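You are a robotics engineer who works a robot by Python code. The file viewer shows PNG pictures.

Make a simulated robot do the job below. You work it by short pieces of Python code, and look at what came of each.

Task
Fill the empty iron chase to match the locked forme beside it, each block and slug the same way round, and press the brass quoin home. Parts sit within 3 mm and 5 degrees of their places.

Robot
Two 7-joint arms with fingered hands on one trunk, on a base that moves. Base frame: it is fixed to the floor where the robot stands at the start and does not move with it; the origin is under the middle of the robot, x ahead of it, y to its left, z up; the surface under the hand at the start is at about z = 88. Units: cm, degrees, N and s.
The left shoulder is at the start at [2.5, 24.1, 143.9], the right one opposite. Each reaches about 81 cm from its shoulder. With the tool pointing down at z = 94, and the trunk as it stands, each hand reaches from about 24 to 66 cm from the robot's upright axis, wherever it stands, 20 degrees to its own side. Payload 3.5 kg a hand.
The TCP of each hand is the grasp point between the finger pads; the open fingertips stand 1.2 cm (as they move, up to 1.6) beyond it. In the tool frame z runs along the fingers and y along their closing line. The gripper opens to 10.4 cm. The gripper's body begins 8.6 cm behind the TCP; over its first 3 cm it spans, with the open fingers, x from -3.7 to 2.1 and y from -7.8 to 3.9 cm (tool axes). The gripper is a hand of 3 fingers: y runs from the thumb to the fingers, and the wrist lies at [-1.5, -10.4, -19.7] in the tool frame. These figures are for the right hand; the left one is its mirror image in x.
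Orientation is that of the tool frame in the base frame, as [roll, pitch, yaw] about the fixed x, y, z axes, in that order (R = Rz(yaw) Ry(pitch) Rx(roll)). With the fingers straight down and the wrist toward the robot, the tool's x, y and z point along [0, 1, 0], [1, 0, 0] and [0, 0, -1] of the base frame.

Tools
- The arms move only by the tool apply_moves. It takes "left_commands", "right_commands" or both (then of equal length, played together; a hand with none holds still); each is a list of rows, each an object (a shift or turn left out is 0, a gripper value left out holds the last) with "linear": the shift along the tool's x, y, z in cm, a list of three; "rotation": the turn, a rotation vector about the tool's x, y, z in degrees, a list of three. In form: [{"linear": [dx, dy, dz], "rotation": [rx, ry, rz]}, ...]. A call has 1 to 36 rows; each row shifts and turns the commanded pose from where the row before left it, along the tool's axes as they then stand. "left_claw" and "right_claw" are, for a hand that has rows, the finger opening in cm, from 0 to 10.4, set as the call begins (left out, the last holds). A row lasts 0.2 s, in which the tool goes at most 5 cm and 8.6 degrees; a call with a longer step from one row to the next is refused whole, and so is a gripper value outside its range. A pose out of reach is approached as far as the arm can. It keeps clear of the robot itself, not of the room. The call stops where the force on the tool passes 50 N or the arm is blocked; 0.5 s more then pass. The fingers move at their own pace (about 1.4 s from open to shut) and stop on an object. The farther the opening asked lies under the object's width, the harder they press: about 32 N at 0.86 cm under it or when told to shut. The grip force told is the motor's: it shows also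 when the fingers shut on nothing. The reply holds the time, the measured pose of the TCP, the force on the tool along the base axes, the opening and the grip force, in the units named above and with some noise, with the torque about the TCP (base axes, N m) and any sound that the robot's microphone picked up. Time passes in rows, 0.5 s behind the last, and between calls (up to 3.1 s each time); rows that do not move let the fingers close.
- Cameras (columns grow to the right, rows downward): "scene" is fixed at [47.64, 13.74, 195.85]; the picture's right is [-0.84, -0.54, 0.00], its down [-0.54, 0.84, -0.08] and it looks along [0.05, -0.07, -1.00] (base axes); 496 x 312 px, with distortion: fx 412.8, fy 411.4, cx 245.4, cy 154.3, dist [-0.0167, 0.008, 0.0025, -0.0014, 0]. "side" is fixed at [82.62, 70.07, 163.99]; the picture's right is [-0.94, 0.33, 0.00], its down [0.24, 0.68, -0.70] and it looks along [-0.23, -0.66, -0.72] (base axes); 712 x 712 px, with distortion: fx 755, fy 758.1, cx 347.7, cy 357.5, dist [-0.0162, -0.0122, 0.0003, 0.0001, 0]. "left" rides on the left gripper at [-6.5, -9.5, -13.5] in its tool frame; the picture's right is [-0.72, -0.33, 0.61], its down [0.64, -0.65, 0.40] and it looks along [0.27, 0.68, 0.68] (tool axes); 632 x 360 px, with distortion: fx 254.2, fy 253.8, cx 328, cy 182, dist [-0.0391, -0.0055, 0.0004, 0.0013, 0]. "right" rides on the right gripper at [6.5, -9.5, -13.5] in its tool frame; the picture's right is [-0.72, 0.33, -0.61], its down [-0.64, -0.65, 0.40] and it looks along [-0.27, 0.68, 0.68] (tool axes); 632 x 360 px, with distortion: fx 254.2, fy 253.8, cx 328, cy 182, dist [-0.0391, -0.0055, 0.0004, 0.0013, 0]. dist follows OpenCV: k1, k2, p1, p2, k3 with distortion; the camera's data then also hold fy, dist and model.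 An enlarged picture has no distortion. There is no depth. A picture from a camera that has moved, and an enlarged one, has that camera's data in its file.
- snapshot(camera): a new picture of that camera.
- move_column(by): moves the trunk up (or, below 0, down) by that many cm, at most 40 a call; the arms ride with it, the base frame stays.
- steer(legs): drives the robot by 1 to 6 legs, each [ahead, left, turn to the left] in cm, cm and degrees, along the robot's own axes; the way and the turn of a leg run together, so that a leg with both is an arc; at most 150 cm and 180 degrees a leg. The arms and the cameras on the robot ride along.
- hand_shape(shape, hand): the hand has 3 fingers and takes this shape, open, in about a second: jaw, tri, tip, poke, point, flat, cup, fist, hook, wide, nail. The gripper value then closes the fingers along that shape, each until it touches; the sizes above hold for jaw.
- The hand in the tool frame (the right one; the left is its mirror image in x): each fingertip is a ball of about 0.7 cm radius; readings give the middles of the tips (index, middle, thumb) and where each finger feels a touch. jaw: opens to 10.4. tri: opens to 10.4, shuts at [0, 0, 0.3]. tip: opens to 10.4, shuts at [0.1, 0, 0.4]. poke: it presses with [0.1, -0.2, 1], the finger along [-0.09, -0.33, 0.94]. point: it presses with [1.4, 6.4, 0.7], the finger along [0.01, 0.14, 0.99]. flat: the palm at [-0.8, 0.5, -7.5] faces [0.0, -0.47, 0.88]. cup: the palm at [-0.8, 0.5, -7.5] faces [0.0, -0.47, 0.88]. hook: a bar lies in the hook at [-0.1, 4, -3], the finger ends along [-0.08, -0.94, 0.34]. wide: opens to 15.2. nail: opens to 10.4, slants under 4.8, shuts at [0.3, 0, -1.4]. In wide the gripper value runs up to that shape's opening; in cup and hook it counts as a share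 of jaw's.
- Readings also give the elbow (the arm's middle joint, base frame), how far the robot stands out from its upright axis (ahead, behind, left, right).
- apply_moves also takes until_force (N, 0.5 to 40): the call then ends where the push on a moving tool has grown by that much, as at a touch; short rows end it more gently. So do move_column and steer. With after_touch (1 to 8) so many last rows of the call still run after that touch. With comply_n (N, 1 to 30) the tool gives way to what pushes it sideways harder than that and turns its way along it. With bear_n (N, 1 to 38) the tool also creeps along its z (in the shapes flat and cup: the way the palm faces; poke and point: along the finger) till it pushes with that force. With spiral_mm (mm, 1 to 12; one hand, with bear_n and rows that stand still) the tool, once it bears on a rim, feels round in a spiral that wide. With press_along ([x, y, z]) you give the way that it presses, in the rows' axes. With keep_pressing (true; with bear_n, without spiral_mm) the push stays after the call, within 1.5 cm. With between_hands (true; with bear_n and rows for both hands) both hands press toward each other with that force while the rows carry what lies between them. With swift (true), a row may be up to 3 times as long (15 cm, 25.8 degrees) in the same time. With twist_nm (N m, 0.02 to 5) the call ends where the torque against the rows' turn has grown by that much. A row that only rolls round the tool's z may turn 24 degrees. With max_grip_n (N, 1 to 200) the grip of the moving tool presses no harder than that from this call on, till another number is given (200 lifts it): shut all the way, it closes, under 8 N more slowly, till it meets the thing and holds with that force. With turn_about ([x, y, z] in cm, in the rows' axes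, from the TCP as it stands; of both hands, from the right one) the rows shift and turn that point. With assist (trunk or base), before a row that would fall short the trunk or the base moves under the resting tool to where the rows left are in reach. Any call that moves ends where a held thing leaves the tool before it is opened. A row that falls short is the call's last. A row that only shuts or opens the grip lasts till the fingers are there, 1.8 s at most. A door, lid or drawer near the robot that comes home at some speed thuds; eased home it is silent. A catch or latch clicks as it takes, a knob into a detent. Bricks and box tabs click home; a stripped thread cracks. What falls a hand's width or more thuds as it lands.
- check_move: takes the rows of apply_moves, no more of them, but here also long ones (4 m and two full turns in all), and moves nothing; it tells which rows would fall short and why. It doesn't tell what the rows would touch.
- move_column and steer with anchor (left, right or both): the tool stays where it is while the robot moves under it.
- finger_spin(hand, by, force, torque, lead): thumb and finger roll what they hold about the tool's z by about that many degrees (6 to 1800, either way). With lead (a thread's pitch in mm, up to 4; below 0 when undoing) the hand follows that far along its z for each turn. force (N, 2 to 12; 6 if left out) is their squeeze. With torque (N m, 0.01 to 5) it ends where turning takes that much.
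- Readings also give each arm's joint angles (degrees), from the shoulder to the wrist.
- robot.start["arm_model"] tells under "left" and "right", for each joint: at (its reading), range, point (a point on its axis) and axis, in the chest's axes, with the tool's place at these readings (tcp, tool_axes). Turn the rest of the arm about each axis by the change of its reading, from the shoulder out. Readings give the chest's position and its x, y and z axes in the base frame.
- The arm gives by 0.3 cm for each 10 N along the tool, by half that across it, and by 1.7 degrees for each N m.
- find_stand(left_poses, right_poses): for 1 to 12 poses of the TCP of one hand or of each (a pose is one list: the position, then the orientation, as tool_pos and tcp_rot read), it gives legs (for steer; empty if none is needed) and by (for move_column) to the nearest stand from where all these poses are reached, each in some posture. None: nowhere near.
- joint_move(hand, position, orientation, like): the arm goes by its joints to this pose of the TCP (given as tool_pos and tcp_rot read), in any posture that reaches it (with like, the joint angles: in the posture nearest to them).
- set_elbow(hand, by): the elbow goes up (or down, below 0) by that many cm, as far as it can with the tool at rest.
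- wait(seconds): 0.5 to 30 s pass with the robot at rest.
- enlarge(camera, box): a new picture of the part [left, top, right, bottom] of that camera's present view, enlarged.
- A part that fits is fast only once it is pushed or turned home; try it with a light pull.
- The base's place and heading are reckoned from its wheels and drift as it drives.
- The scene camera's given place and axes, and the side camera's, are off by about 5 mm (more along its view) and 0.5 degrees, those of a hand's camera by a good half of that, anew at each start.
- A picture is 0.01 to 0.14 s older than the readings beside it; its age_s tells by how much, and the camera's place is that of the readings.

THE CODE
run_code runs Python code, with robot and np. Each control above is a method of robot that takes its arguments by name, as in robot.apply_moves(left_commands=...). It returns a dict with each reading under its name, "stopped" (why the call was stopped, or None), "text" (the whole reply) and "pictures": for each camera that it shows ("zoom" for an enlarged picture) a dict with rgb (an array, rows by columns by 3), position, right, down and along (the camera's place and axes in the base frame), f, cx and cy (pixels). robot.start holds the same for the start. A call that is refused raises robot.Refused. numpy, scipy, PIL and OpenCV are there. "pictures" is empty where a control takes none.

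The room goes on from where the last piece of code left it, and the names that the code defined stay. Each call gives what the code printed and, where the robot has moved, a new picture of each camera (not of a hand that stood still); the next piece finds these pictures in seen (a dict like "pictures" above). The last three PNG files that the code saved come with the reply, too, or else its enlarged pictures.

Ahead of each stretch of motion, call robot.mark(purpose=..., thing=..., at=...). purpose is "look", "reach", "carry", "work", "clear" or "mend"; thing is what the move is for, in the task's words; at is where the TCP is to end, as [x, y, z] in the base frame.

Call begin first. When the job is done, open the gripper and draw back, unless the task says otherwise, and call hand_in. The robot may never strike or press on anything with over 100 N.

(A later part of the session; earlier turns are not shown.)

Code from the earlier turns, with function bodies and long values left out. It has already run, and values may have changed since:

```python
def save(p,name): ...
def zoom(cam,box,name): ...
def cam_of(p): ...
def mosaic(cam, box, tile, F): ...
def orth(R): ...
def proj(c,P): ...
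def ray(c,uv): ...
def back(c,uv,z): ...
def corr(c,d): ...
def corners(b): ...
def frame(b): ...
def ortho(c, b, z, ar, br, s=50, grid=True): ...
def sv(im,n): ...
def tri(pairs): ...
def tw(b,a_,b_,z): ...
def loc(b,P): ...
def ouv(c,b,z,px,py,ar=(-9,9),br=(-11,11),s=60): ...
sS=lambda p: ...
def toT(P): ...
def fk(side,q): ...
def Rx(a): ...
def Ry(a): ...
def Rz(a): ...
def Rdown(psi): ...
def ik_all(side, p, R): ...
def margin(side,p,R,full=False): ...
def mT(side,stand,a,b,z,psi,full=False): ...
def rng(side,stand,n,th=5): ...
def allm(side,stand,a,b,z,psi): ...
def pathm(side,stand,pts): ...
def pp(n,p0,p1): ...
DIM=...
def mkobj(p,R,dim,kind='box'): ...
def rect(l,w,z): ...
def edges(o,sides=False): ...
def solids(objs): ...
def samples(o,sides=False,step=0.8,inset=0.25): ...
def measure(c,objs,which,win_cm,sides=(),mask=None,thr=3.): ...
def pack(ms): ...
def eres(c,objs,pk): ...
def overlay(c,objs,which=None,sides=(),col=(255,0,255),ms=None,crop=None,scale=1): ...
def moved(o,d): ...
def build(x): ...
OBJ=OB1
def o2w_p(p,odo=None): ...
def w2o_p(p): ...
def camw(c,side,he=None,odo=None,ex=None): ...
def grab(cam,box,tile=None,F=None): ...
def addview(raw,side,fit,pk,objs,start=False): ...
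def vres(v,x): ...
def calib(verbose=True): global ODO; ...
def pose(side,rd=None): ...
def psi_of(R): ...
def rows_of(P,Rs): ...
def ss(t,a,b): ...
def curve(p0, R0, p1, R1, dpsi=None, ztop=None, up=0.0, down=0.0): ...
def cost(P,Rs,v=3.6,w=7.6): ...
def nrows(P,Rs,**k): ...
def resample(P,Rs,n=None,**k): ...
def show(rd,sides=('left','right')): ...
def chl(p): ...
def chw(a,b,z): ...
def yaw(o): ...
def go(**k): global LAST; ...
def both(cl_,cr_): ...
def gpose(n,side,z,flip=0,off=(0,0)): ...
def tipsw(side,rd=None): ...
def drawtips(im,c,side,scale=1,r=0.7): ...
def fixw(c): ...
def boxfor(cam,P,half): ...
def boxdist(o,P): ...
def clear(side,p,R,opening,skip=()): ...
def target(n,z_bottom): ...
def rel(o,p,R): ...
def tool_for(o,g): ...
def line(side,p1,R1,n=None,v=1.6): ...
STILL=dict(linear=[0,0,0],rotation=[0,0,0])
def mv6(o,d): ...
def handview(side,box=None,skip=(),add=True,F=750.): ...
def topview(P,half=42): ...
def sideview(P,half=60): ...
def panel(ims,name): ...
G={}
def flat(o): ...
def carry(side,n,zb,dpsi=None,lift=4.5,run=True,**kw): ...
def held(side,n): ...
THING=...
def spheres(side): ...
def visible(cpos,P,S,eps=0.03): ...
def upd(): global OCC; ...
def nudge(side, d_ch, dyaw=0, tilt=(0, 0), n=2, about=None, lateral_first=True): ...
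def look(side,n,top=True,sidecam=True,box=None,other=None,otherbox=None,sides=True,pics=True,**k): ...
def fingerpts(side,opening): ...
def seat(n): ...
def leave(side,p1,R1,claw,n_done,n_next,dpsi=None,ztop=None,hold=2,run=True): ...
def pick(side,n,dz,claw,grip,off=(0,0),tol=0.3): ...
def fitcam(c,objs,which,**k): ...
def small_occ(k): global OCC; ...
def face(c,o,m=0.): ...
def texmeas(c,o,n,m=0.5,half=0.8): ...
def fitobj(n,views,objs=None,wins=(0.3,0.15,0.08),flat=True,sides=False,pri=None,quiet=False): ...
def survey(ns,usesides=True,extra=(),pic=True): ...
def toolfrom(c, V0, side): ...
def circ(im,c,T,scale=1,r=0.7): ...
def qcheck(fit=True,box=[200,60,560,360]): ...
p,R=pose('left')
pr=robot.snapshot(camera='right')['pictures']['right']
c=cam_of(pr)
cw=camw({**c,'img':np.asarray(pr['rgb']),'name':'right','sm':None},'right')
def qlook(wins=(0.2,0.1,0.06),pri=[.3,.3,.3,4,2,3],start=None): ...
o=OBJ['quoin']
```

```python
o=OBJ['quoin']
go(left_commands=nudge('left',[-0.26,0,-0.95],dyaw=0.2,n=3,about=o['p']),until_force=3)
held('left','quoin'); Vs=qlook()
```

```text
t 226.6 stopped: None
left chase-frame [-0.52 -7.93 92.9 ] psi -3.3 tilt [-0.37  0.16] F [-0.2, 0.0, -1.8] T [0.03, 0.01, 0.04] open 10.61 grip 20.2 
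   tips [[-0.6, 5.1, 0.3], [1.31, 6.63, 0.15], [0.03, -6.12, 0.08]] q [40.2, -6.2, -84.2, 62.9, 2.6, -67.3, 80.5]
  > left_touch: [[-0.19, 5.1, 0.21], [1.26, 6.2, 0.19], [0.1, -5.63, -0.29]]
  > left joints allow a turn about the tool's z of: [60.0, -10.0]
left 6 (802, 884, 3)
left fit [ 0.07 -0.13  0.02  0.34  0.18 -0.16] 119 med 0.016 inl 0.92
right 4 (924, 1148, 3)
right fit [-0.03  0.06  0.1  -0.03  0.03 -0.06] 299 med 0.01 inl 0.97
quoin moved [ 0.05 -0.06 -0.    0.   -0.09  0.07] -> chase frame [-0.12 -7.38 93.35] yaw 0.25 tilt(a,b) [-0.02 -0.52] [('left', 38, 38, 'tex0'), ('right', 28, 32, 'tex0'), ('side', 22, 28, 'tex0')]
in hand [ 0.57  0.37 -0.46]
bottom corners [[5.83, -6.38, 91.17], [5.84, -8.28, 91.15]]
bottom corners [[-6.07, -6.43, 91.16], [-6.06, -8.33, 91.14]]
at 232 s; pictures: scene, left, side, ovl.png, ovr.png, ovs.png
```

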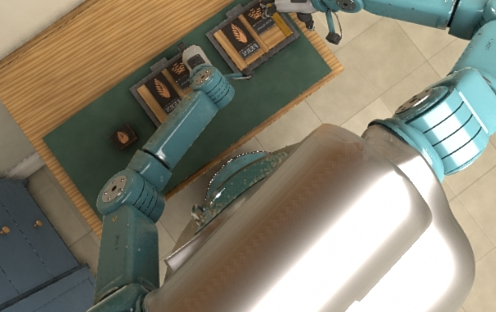

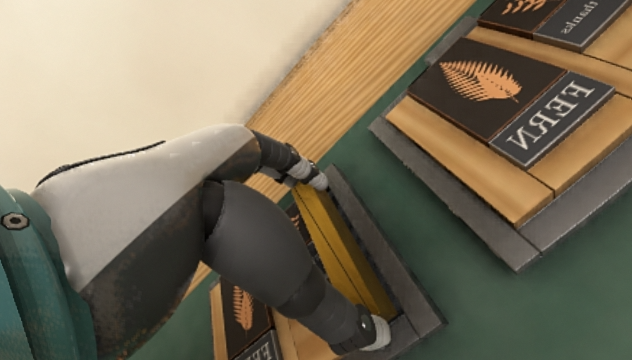

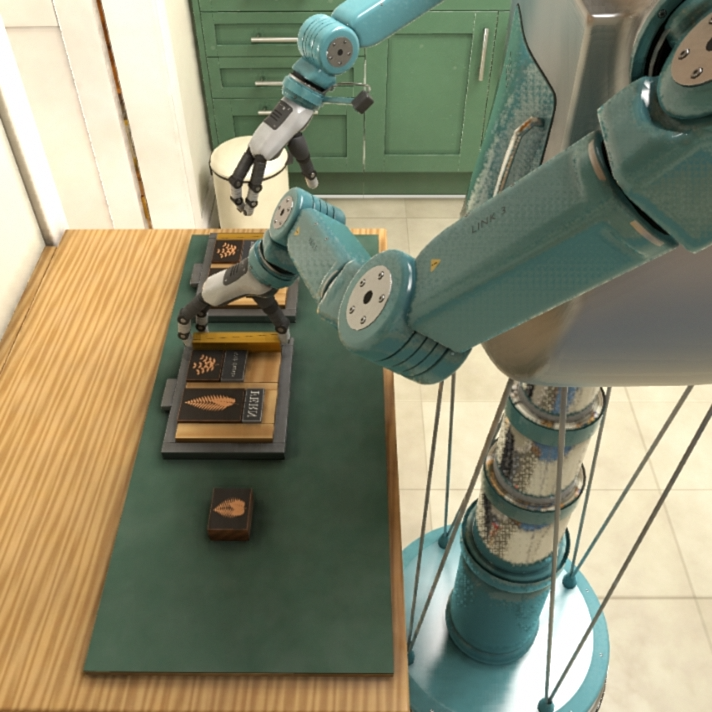

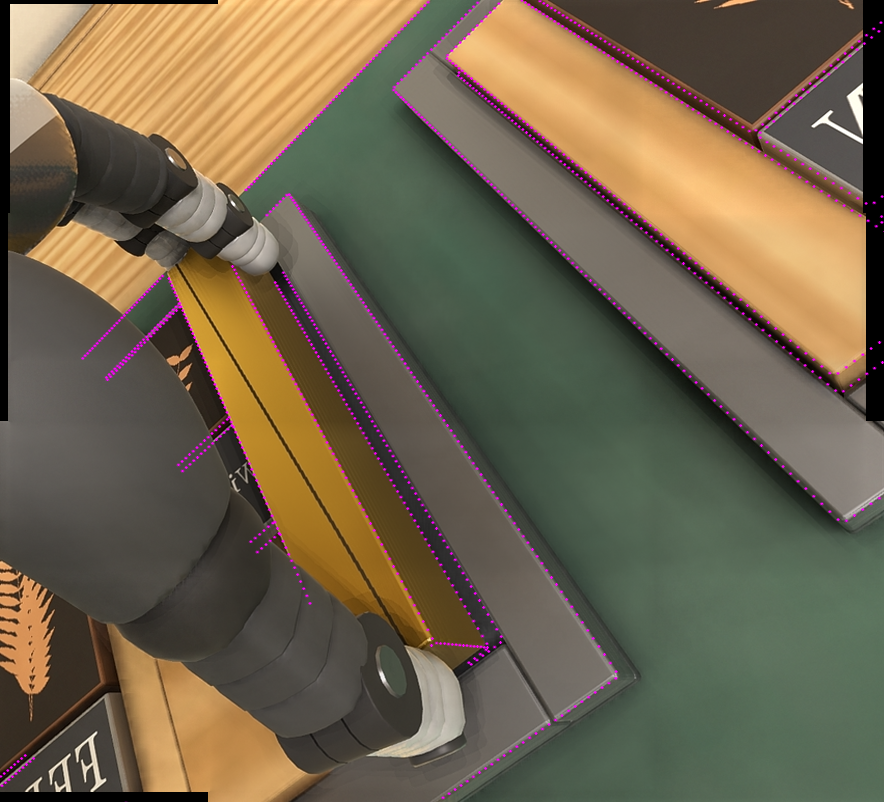

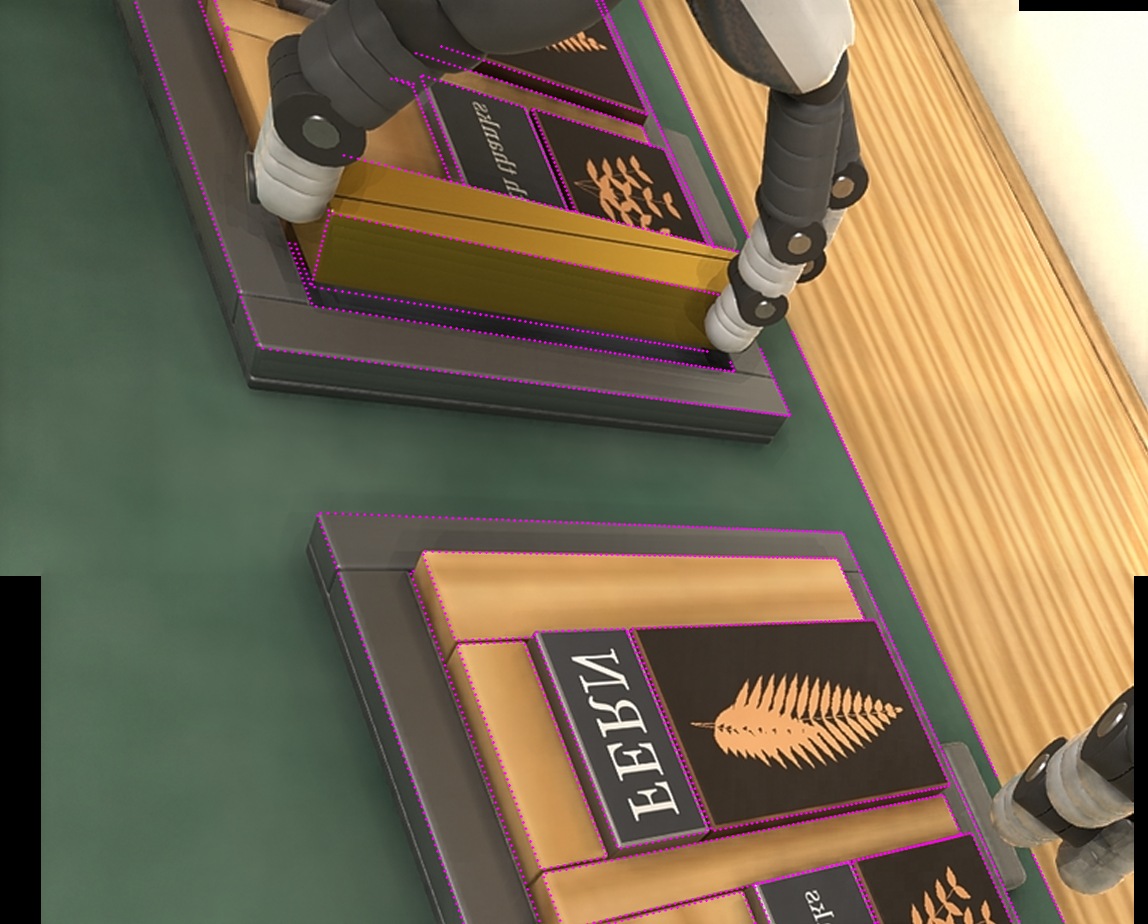

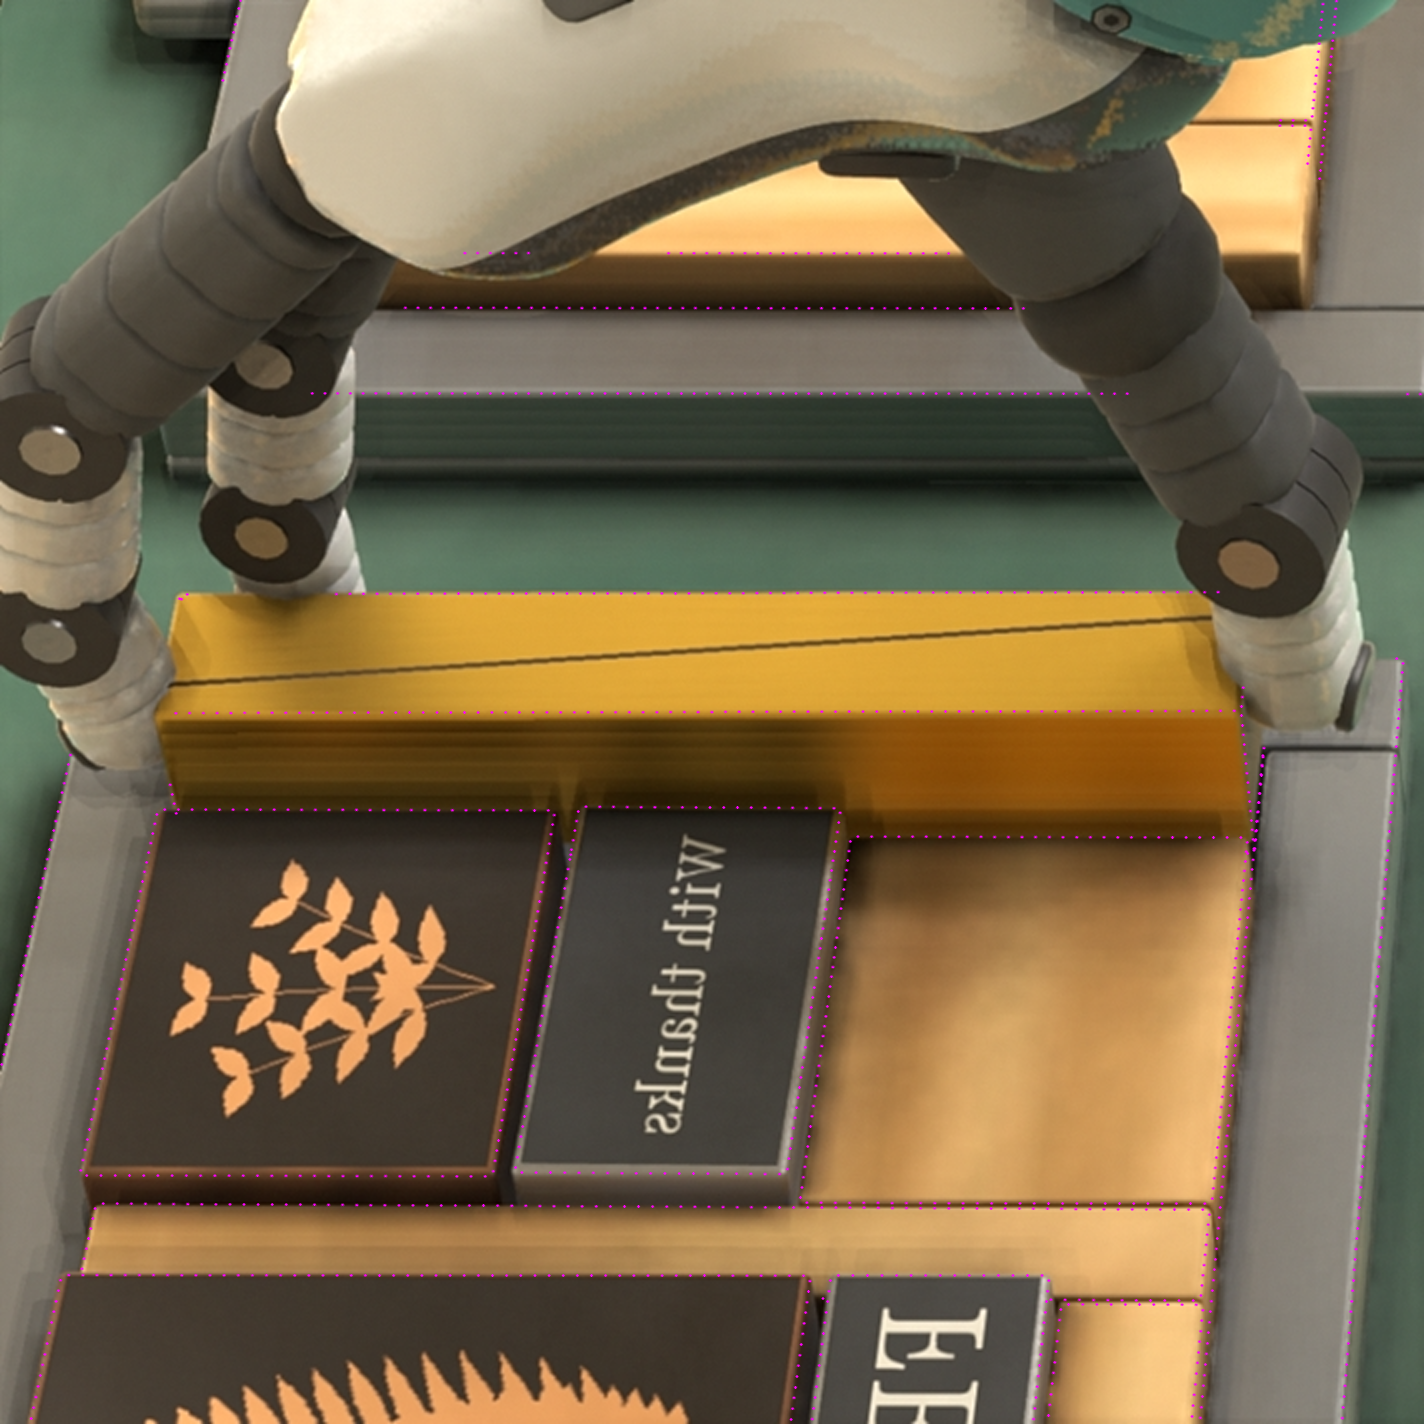

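```python
o=OBJ['quoin']; p,R=pose('left'); A=OBJ['chase']['R']
P=[p,p+A@np.array([0.12,-0.05,-0.12]),p+A@np.array([0.12,-0.05,-0.35])]+[p+A@np.array([0.12,-0.05,-0.35-0.25*k]) for k in range(1,6)]
go(left_commands=rows_of(np.array(P),np.array([R]*len(P))),until_force=3.5)
held('left','quoin'); Vs=qlook()
```

```text
t 235.8 stopped: stopped in row 5 (left hand): the force on the tool changed by as much as was asked; the commanded pose now lies on the row's line, as far along as the tool got
left chase-frame [-0.25 -8.07 92.28] psi -3.3 tilt [-0.24  0.21] F [0.1, 0.5, -0.9] T [-0.03, -0.05, -0.03] open 10.57 grip 20.1 
   tips [[-0.6, 5.1, 0.3], [1.15, 6.66, 0.07], [0.08, -6.03, -0.05]] q [39.9, -7.1, -84.2, 60.4, 2.0, -65.7, 80.6]
  > left_touch: [[-0.13, 5.15, 0.16], [1.19, 6.28, 0.15], [0.17, -5.6, -0.2]]
  > left joints allow a turn about the tool's z of: [60.0, -10.0]
  > stopped in row 5 (left hand): the force on the tool changed by as much as was asked; the commanded pose now lies on the row's line, as far along as the tool got
left 6 (802, 884, 3)
left fit [ 0.08 -0.09  0.01  0.3   0.22 -0.2 ] 117 med 0.016 inl 0.96
right 4 (924, 1148, 3)
right fit [-0.02  0.05  0.1  -0.03  0.03 -0.06] 294 med 0.011 inl 0.97
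quoin moved [-0.07  0.08  0.03 -0.9   0.25  0.16] -> chase frame [ 0.06 -7.48 92.77] yaw 0.42 tilt(a,b) [-0.2   0.31] [('left', 34, 37, 'tex0'), ('right', 30, 31, 'tex0'), ('side', 29, 30, 'tex0')]
in hand [ 0.61  0.27 -0.49]
bottom corners [[6.01, -6.5, 90.58], [6.02, -8.4, 90.59]]
bottom corners [[-5.89, -6.58, 90.54], [-5.88, -8.48, 90.55]]
at 241 s; pictures: scene, left, side, ovl.png, ovr.png, ovs.png
```

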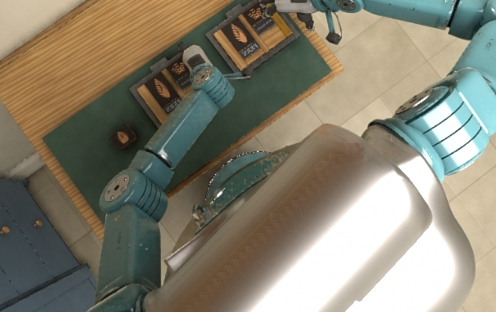

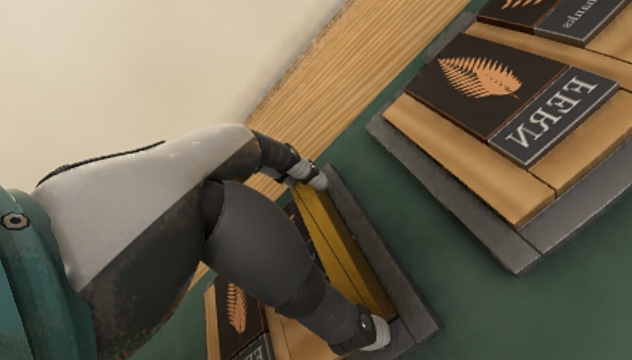

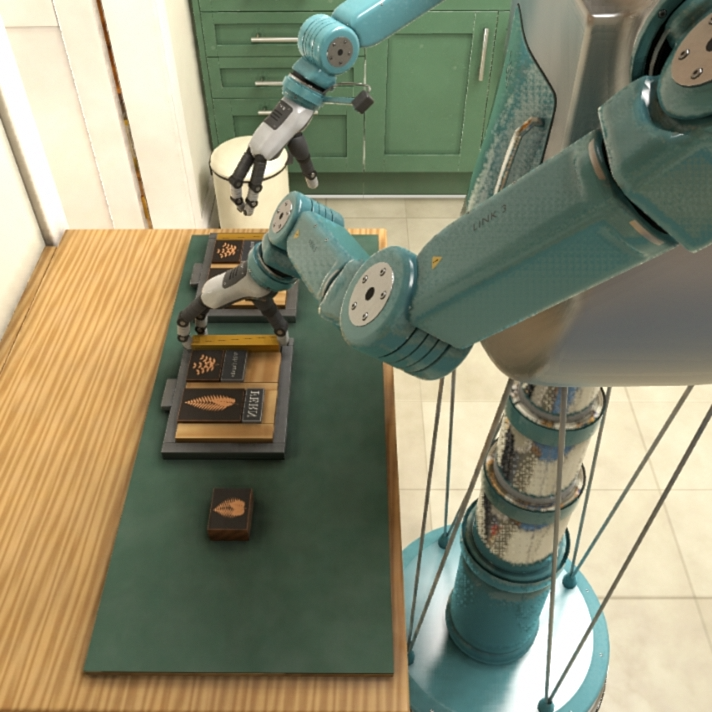

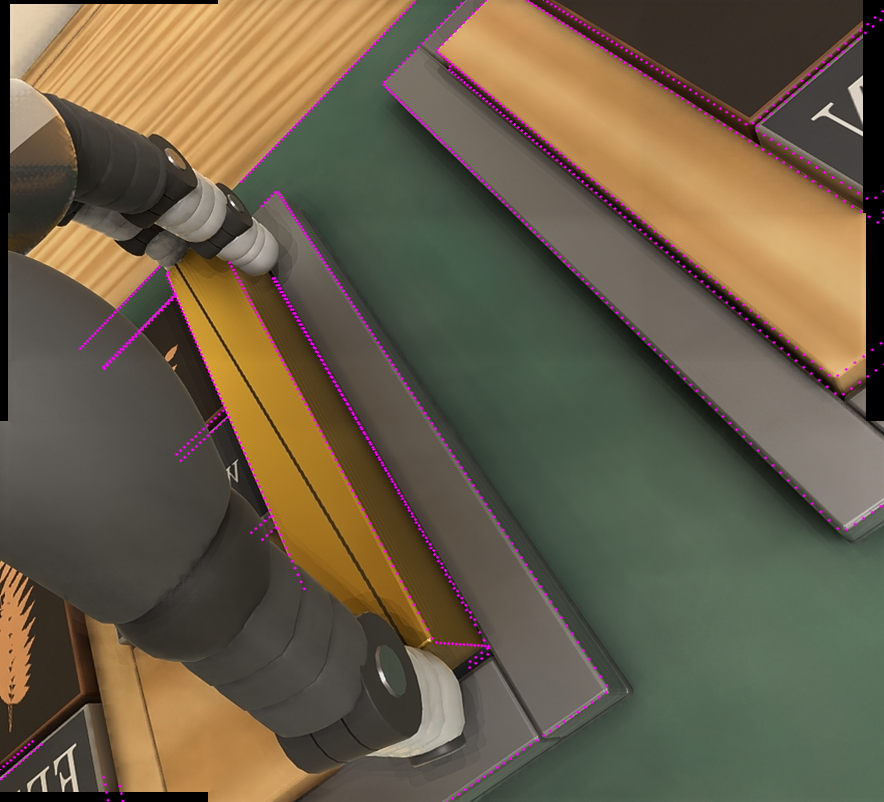

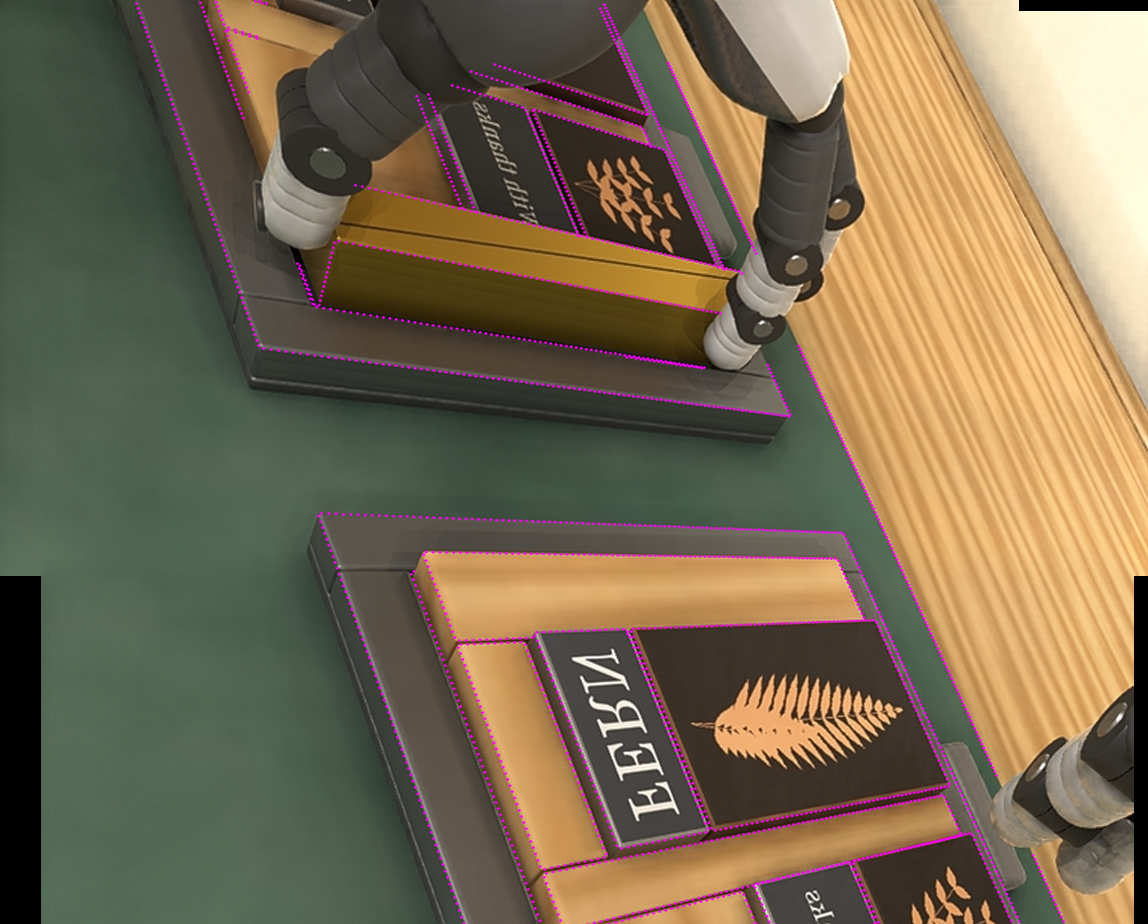

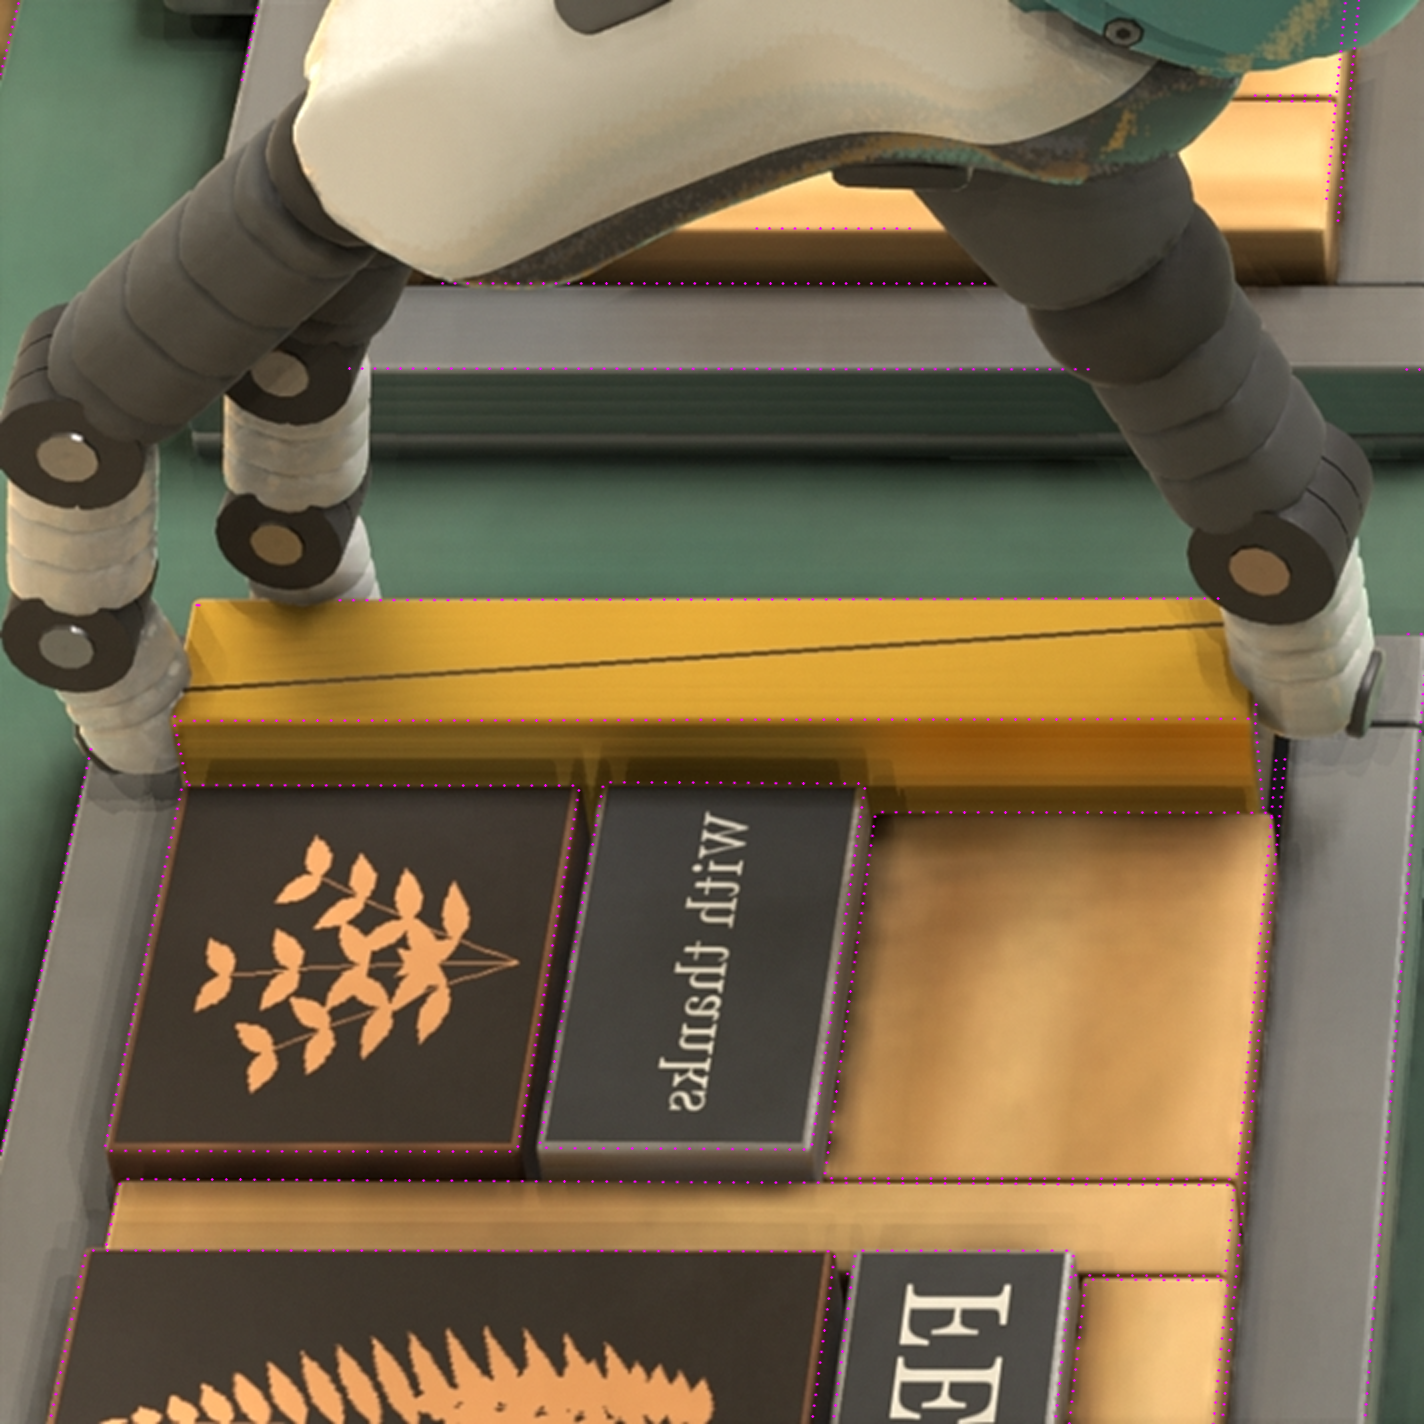

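```python
o=OBJ['quoin']; p,R=pose('left'); A=OBJ['chase']['R']
P=[p,p+A@np.array([-0.04,0.03,-0.06]),p+A@np.array([-0.08,0.04,-0.12])]+[p+A@np.array([-0.08,0.04,-0.12-0.18*k]) for k in range(1,6)]
go(left_commands=rows_of(np.array(P),np.array([R]*len(P))),until_force=5)
held('left','quoin'); Vs=qlook()
```

```text
t 245.5 stopped: stopped in row 7 (left hand): the force on the tool changed by as much as was asked; the commanded pose now lies on the row's line, as far along as the tool got
left chase-frame [-0.48 -7.96 91.54] psi -3.3 tilt [-0.28  0.12] F [0.7, -1.4, -1.2] T [-0.02, -0.04, -0.01] open 10.57 grip 20.1 
   tips [[-0.54, 5.29, 0.22], [1.15, 6.66, 0.07], [0.08, -6.03, -0.05]] q [39.2, -7.5, -84.3, 59.0, 1.3, -64.5, 81.0]
  > left_touch: [[-0.23, 5.21, 0.3], [1.12, 6.32, 0.14], [0.12, -5.53, -0.2]]
  > left joints allow a turn about the tool's z of: [60.0, -10.0]
  > stopped in row 7 (left hand): the force on the tool changed by as much as was asked; the commanded pose now lies on the row's line, as far along as the tool got
left 6 (802, 884, 3)
left fit [ 0.08 -0.11 -0.05  0.36  0.06 -0.15] 119 med 0.016 inl 0.92
right 4 (924, 1148, 3)
right fit [-0.01  0.06  0.09 -0.04  0.06 -0.07] 291 med 0.011 inl 0.98
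quoin moved [ 0.02 -0.06  0.04  0.53  0.1   0.06] -> chase frame [-0.13 -7.42 92.06] yaw 0.48 tilt(a,b) [ 0.07 -0.06] [('left', 24, 24, 'tex0'), ('right', 26, 26, 'tex0'), ('side', 26, 27, 'tex0')]
in hand [ 0.56  0.31 -0.52]
bottom corners [[5.81, -6.42, 89.85], [5.83, -8.32, 89.85]]
bottom corners [[-6.09, -6.52, 89.87], [-6.07, -8.42, 89.87]]
at 250 s; pictures: scene, left, side, ovl.png, ovr.png, ovs.png
```

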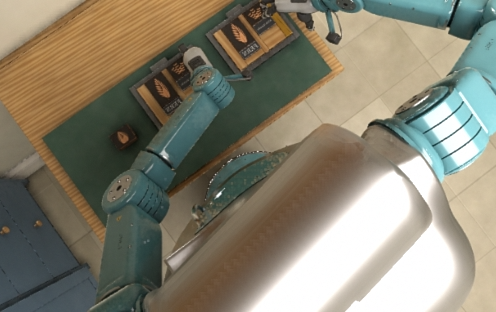

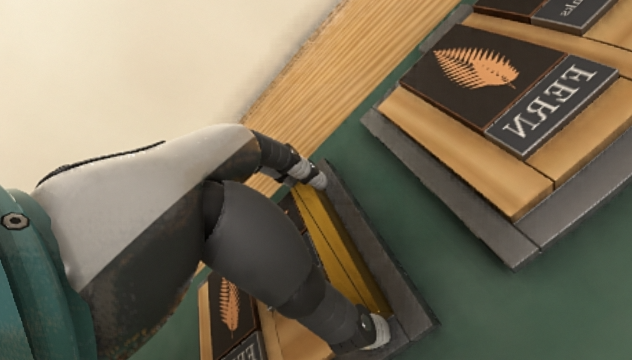

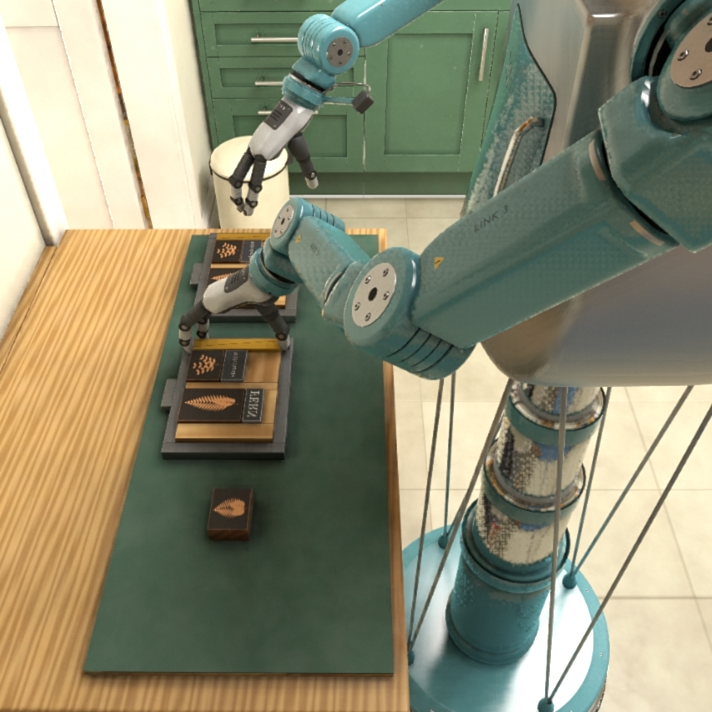

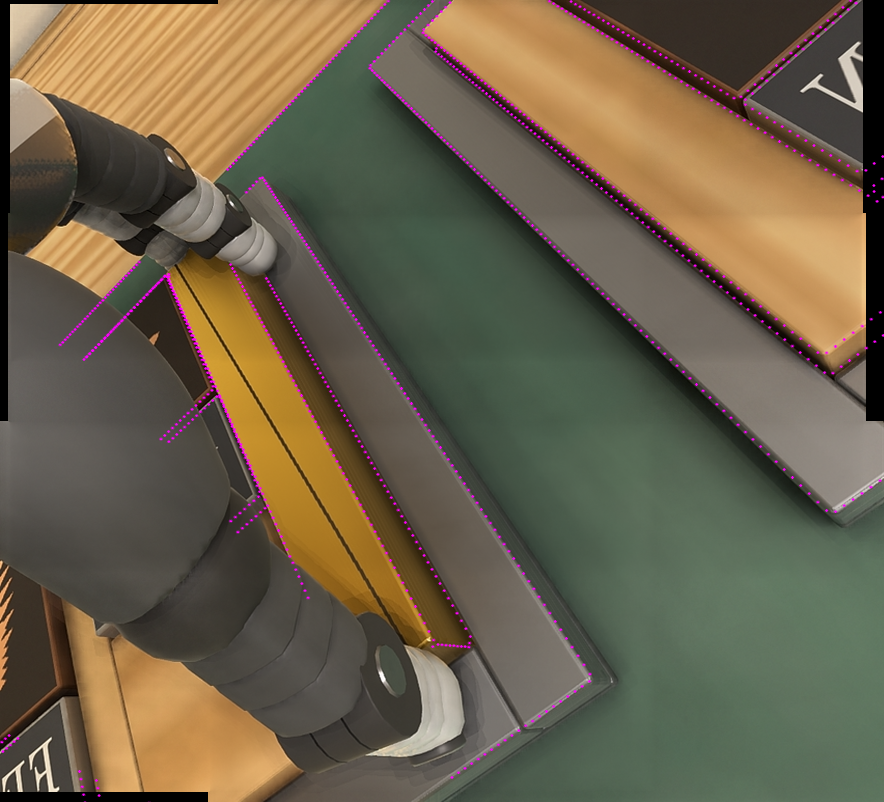

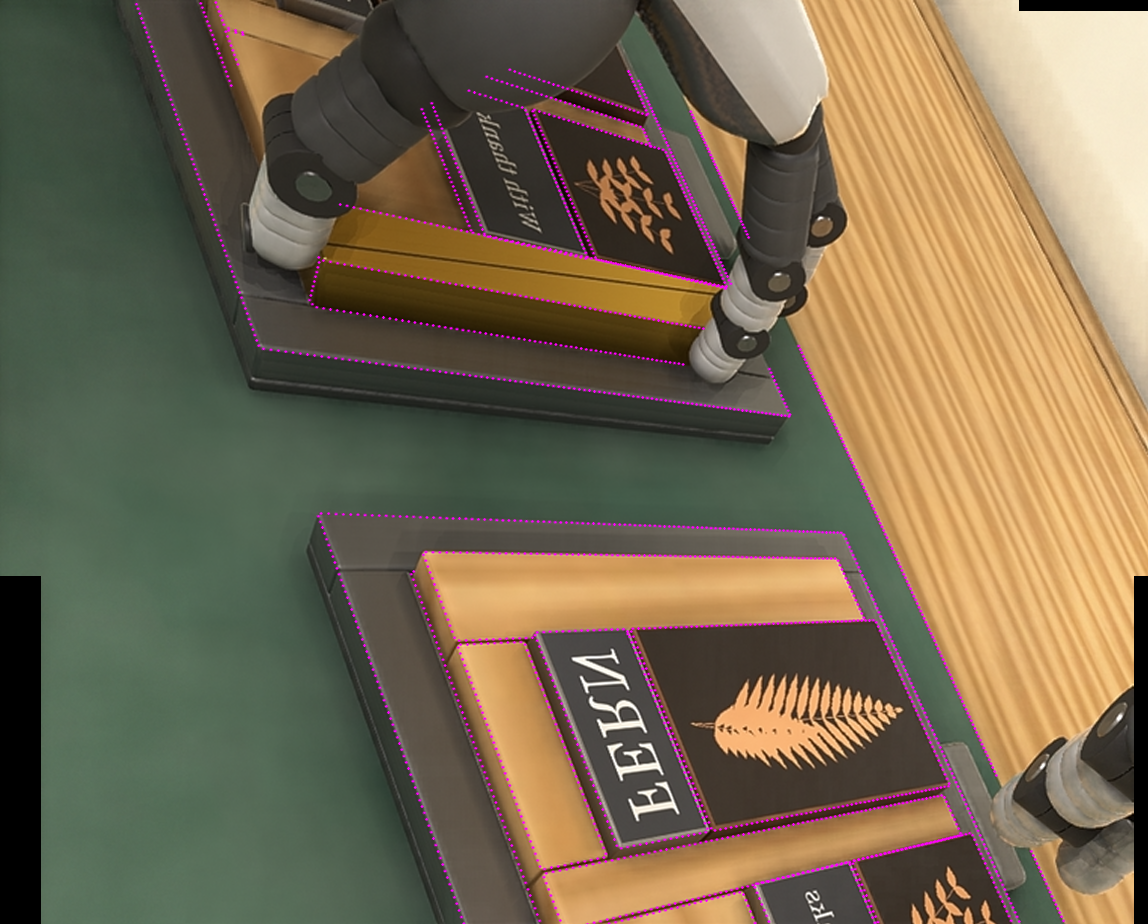

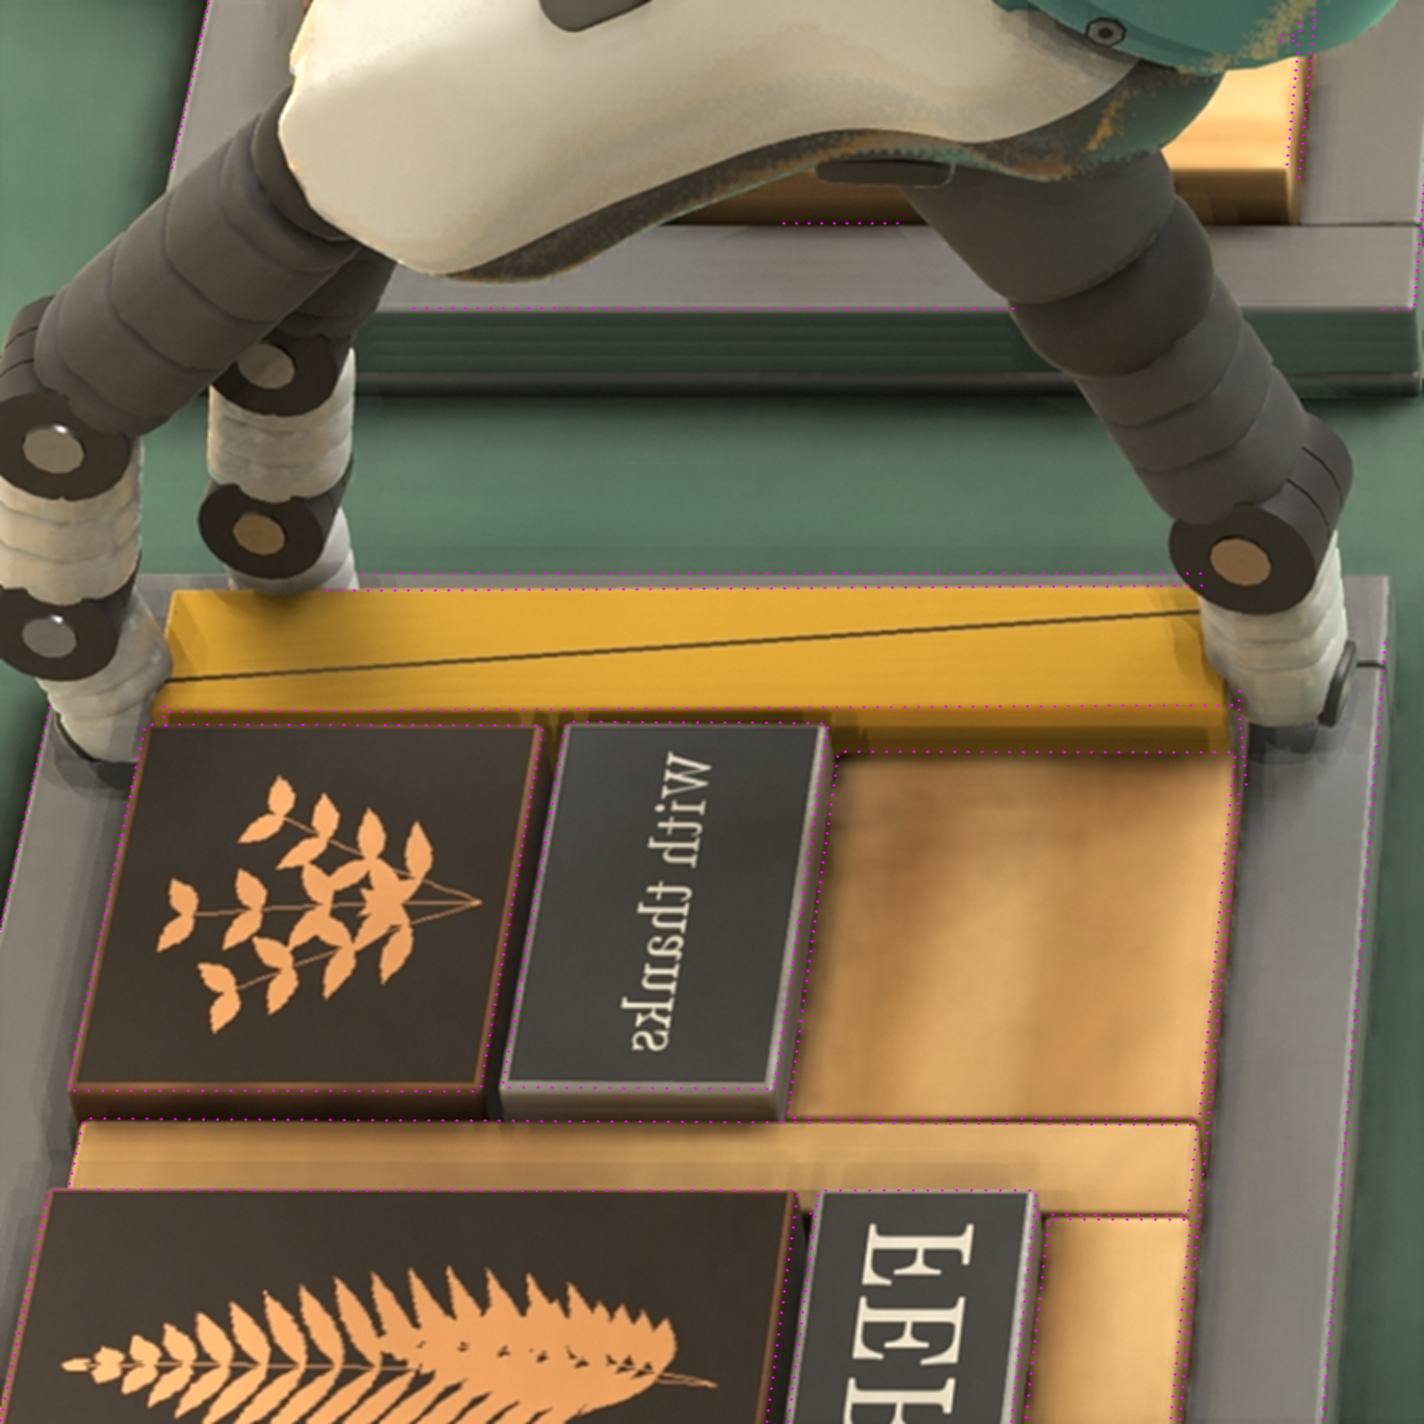

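```python
p,R=pose('left'); A=OBJ['chase']['R']
tgt=chw(0,-7.47,94.6)-R@np.array([-0.1,-0.2,0]); tgt[2]=94.6
robot.mark(purpose='clear',thing=THING['quoin'],at=[float(v) for v in w2o_p(tgt)])
P=[p,p,p+[0,0,0.8],np.r_[(p[:2]+tgt[:2])/2,p[2]+2.1],tgt]
rows=rows_of(np.array(P),np.array([R]*len(P))); rows[0]=STILL
rd=go(left_commands=rows,left_claw=13.4)
print([l for l in rd['text'].split('\n') if 'sound' in l or 'click' in l or 'thud' in l])
o=OBJ['quoin']; Vs=qlook(wins=(0.3,0.15,0.08,0.06),start=mkobj(o['p']+np.array([0,0,-0.15]),flat(o)['R'],DIM['quoin']))
```

```text
t 252.4 stopped: None
left chase-frame [ 0.25 -7.44 94.58] psi -3.2 tilt [-0.32  0.03] F [0.1, -0.3, -0.1] T [-0.04, 0.03, 0.03] open 13.7 grip 0.1 
   tips [[-0.64, 7.4, -0.66], [1.14, 7.46, -0.56], [-0.01, -7.47, -0.68]] q [43.4, -4.1, -85.9, 66.7, 6.2, -69.2, 81.1]
  > left joints allow a turn about the tool's z of: [60.0, -20.0]
[]
left 6 (802, 884, 3)
left fit [-0.04  0.04  0.08  0.09  0.25  0.03] 151 med 0.017 inl 0.76
right 4 (924, 1148, 3)
right fit [-0.04  0.05  0.1  -0.03  0.01 -0.04] 336 med 0.01 inl 0.98
quoin moved [ 0.11 -0.09 -0.06  1.02 -0.36  0.18] -> chase frame [ 0.   -7.46 91.85] yaw 0.66 tilt(a,b) [ 0.01 -1.08] [('left', 36, 37, 'tex0'), ('right', 34, 34, 'tex0'), ('side', 33, 33, 'tex0')]
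in hand [-0.03 -0.23  2.73]
bottom corners [[5.94, -6.4, 89.67], [5.96, -8.3, 89.63]]
bottom corners [[-5.96, -6.54, 89.67], [-5.94, -8.44, 89.63]]
at 257 s; pictures: scene, left, side, ovl.png, ovr.png, ovs.png
```

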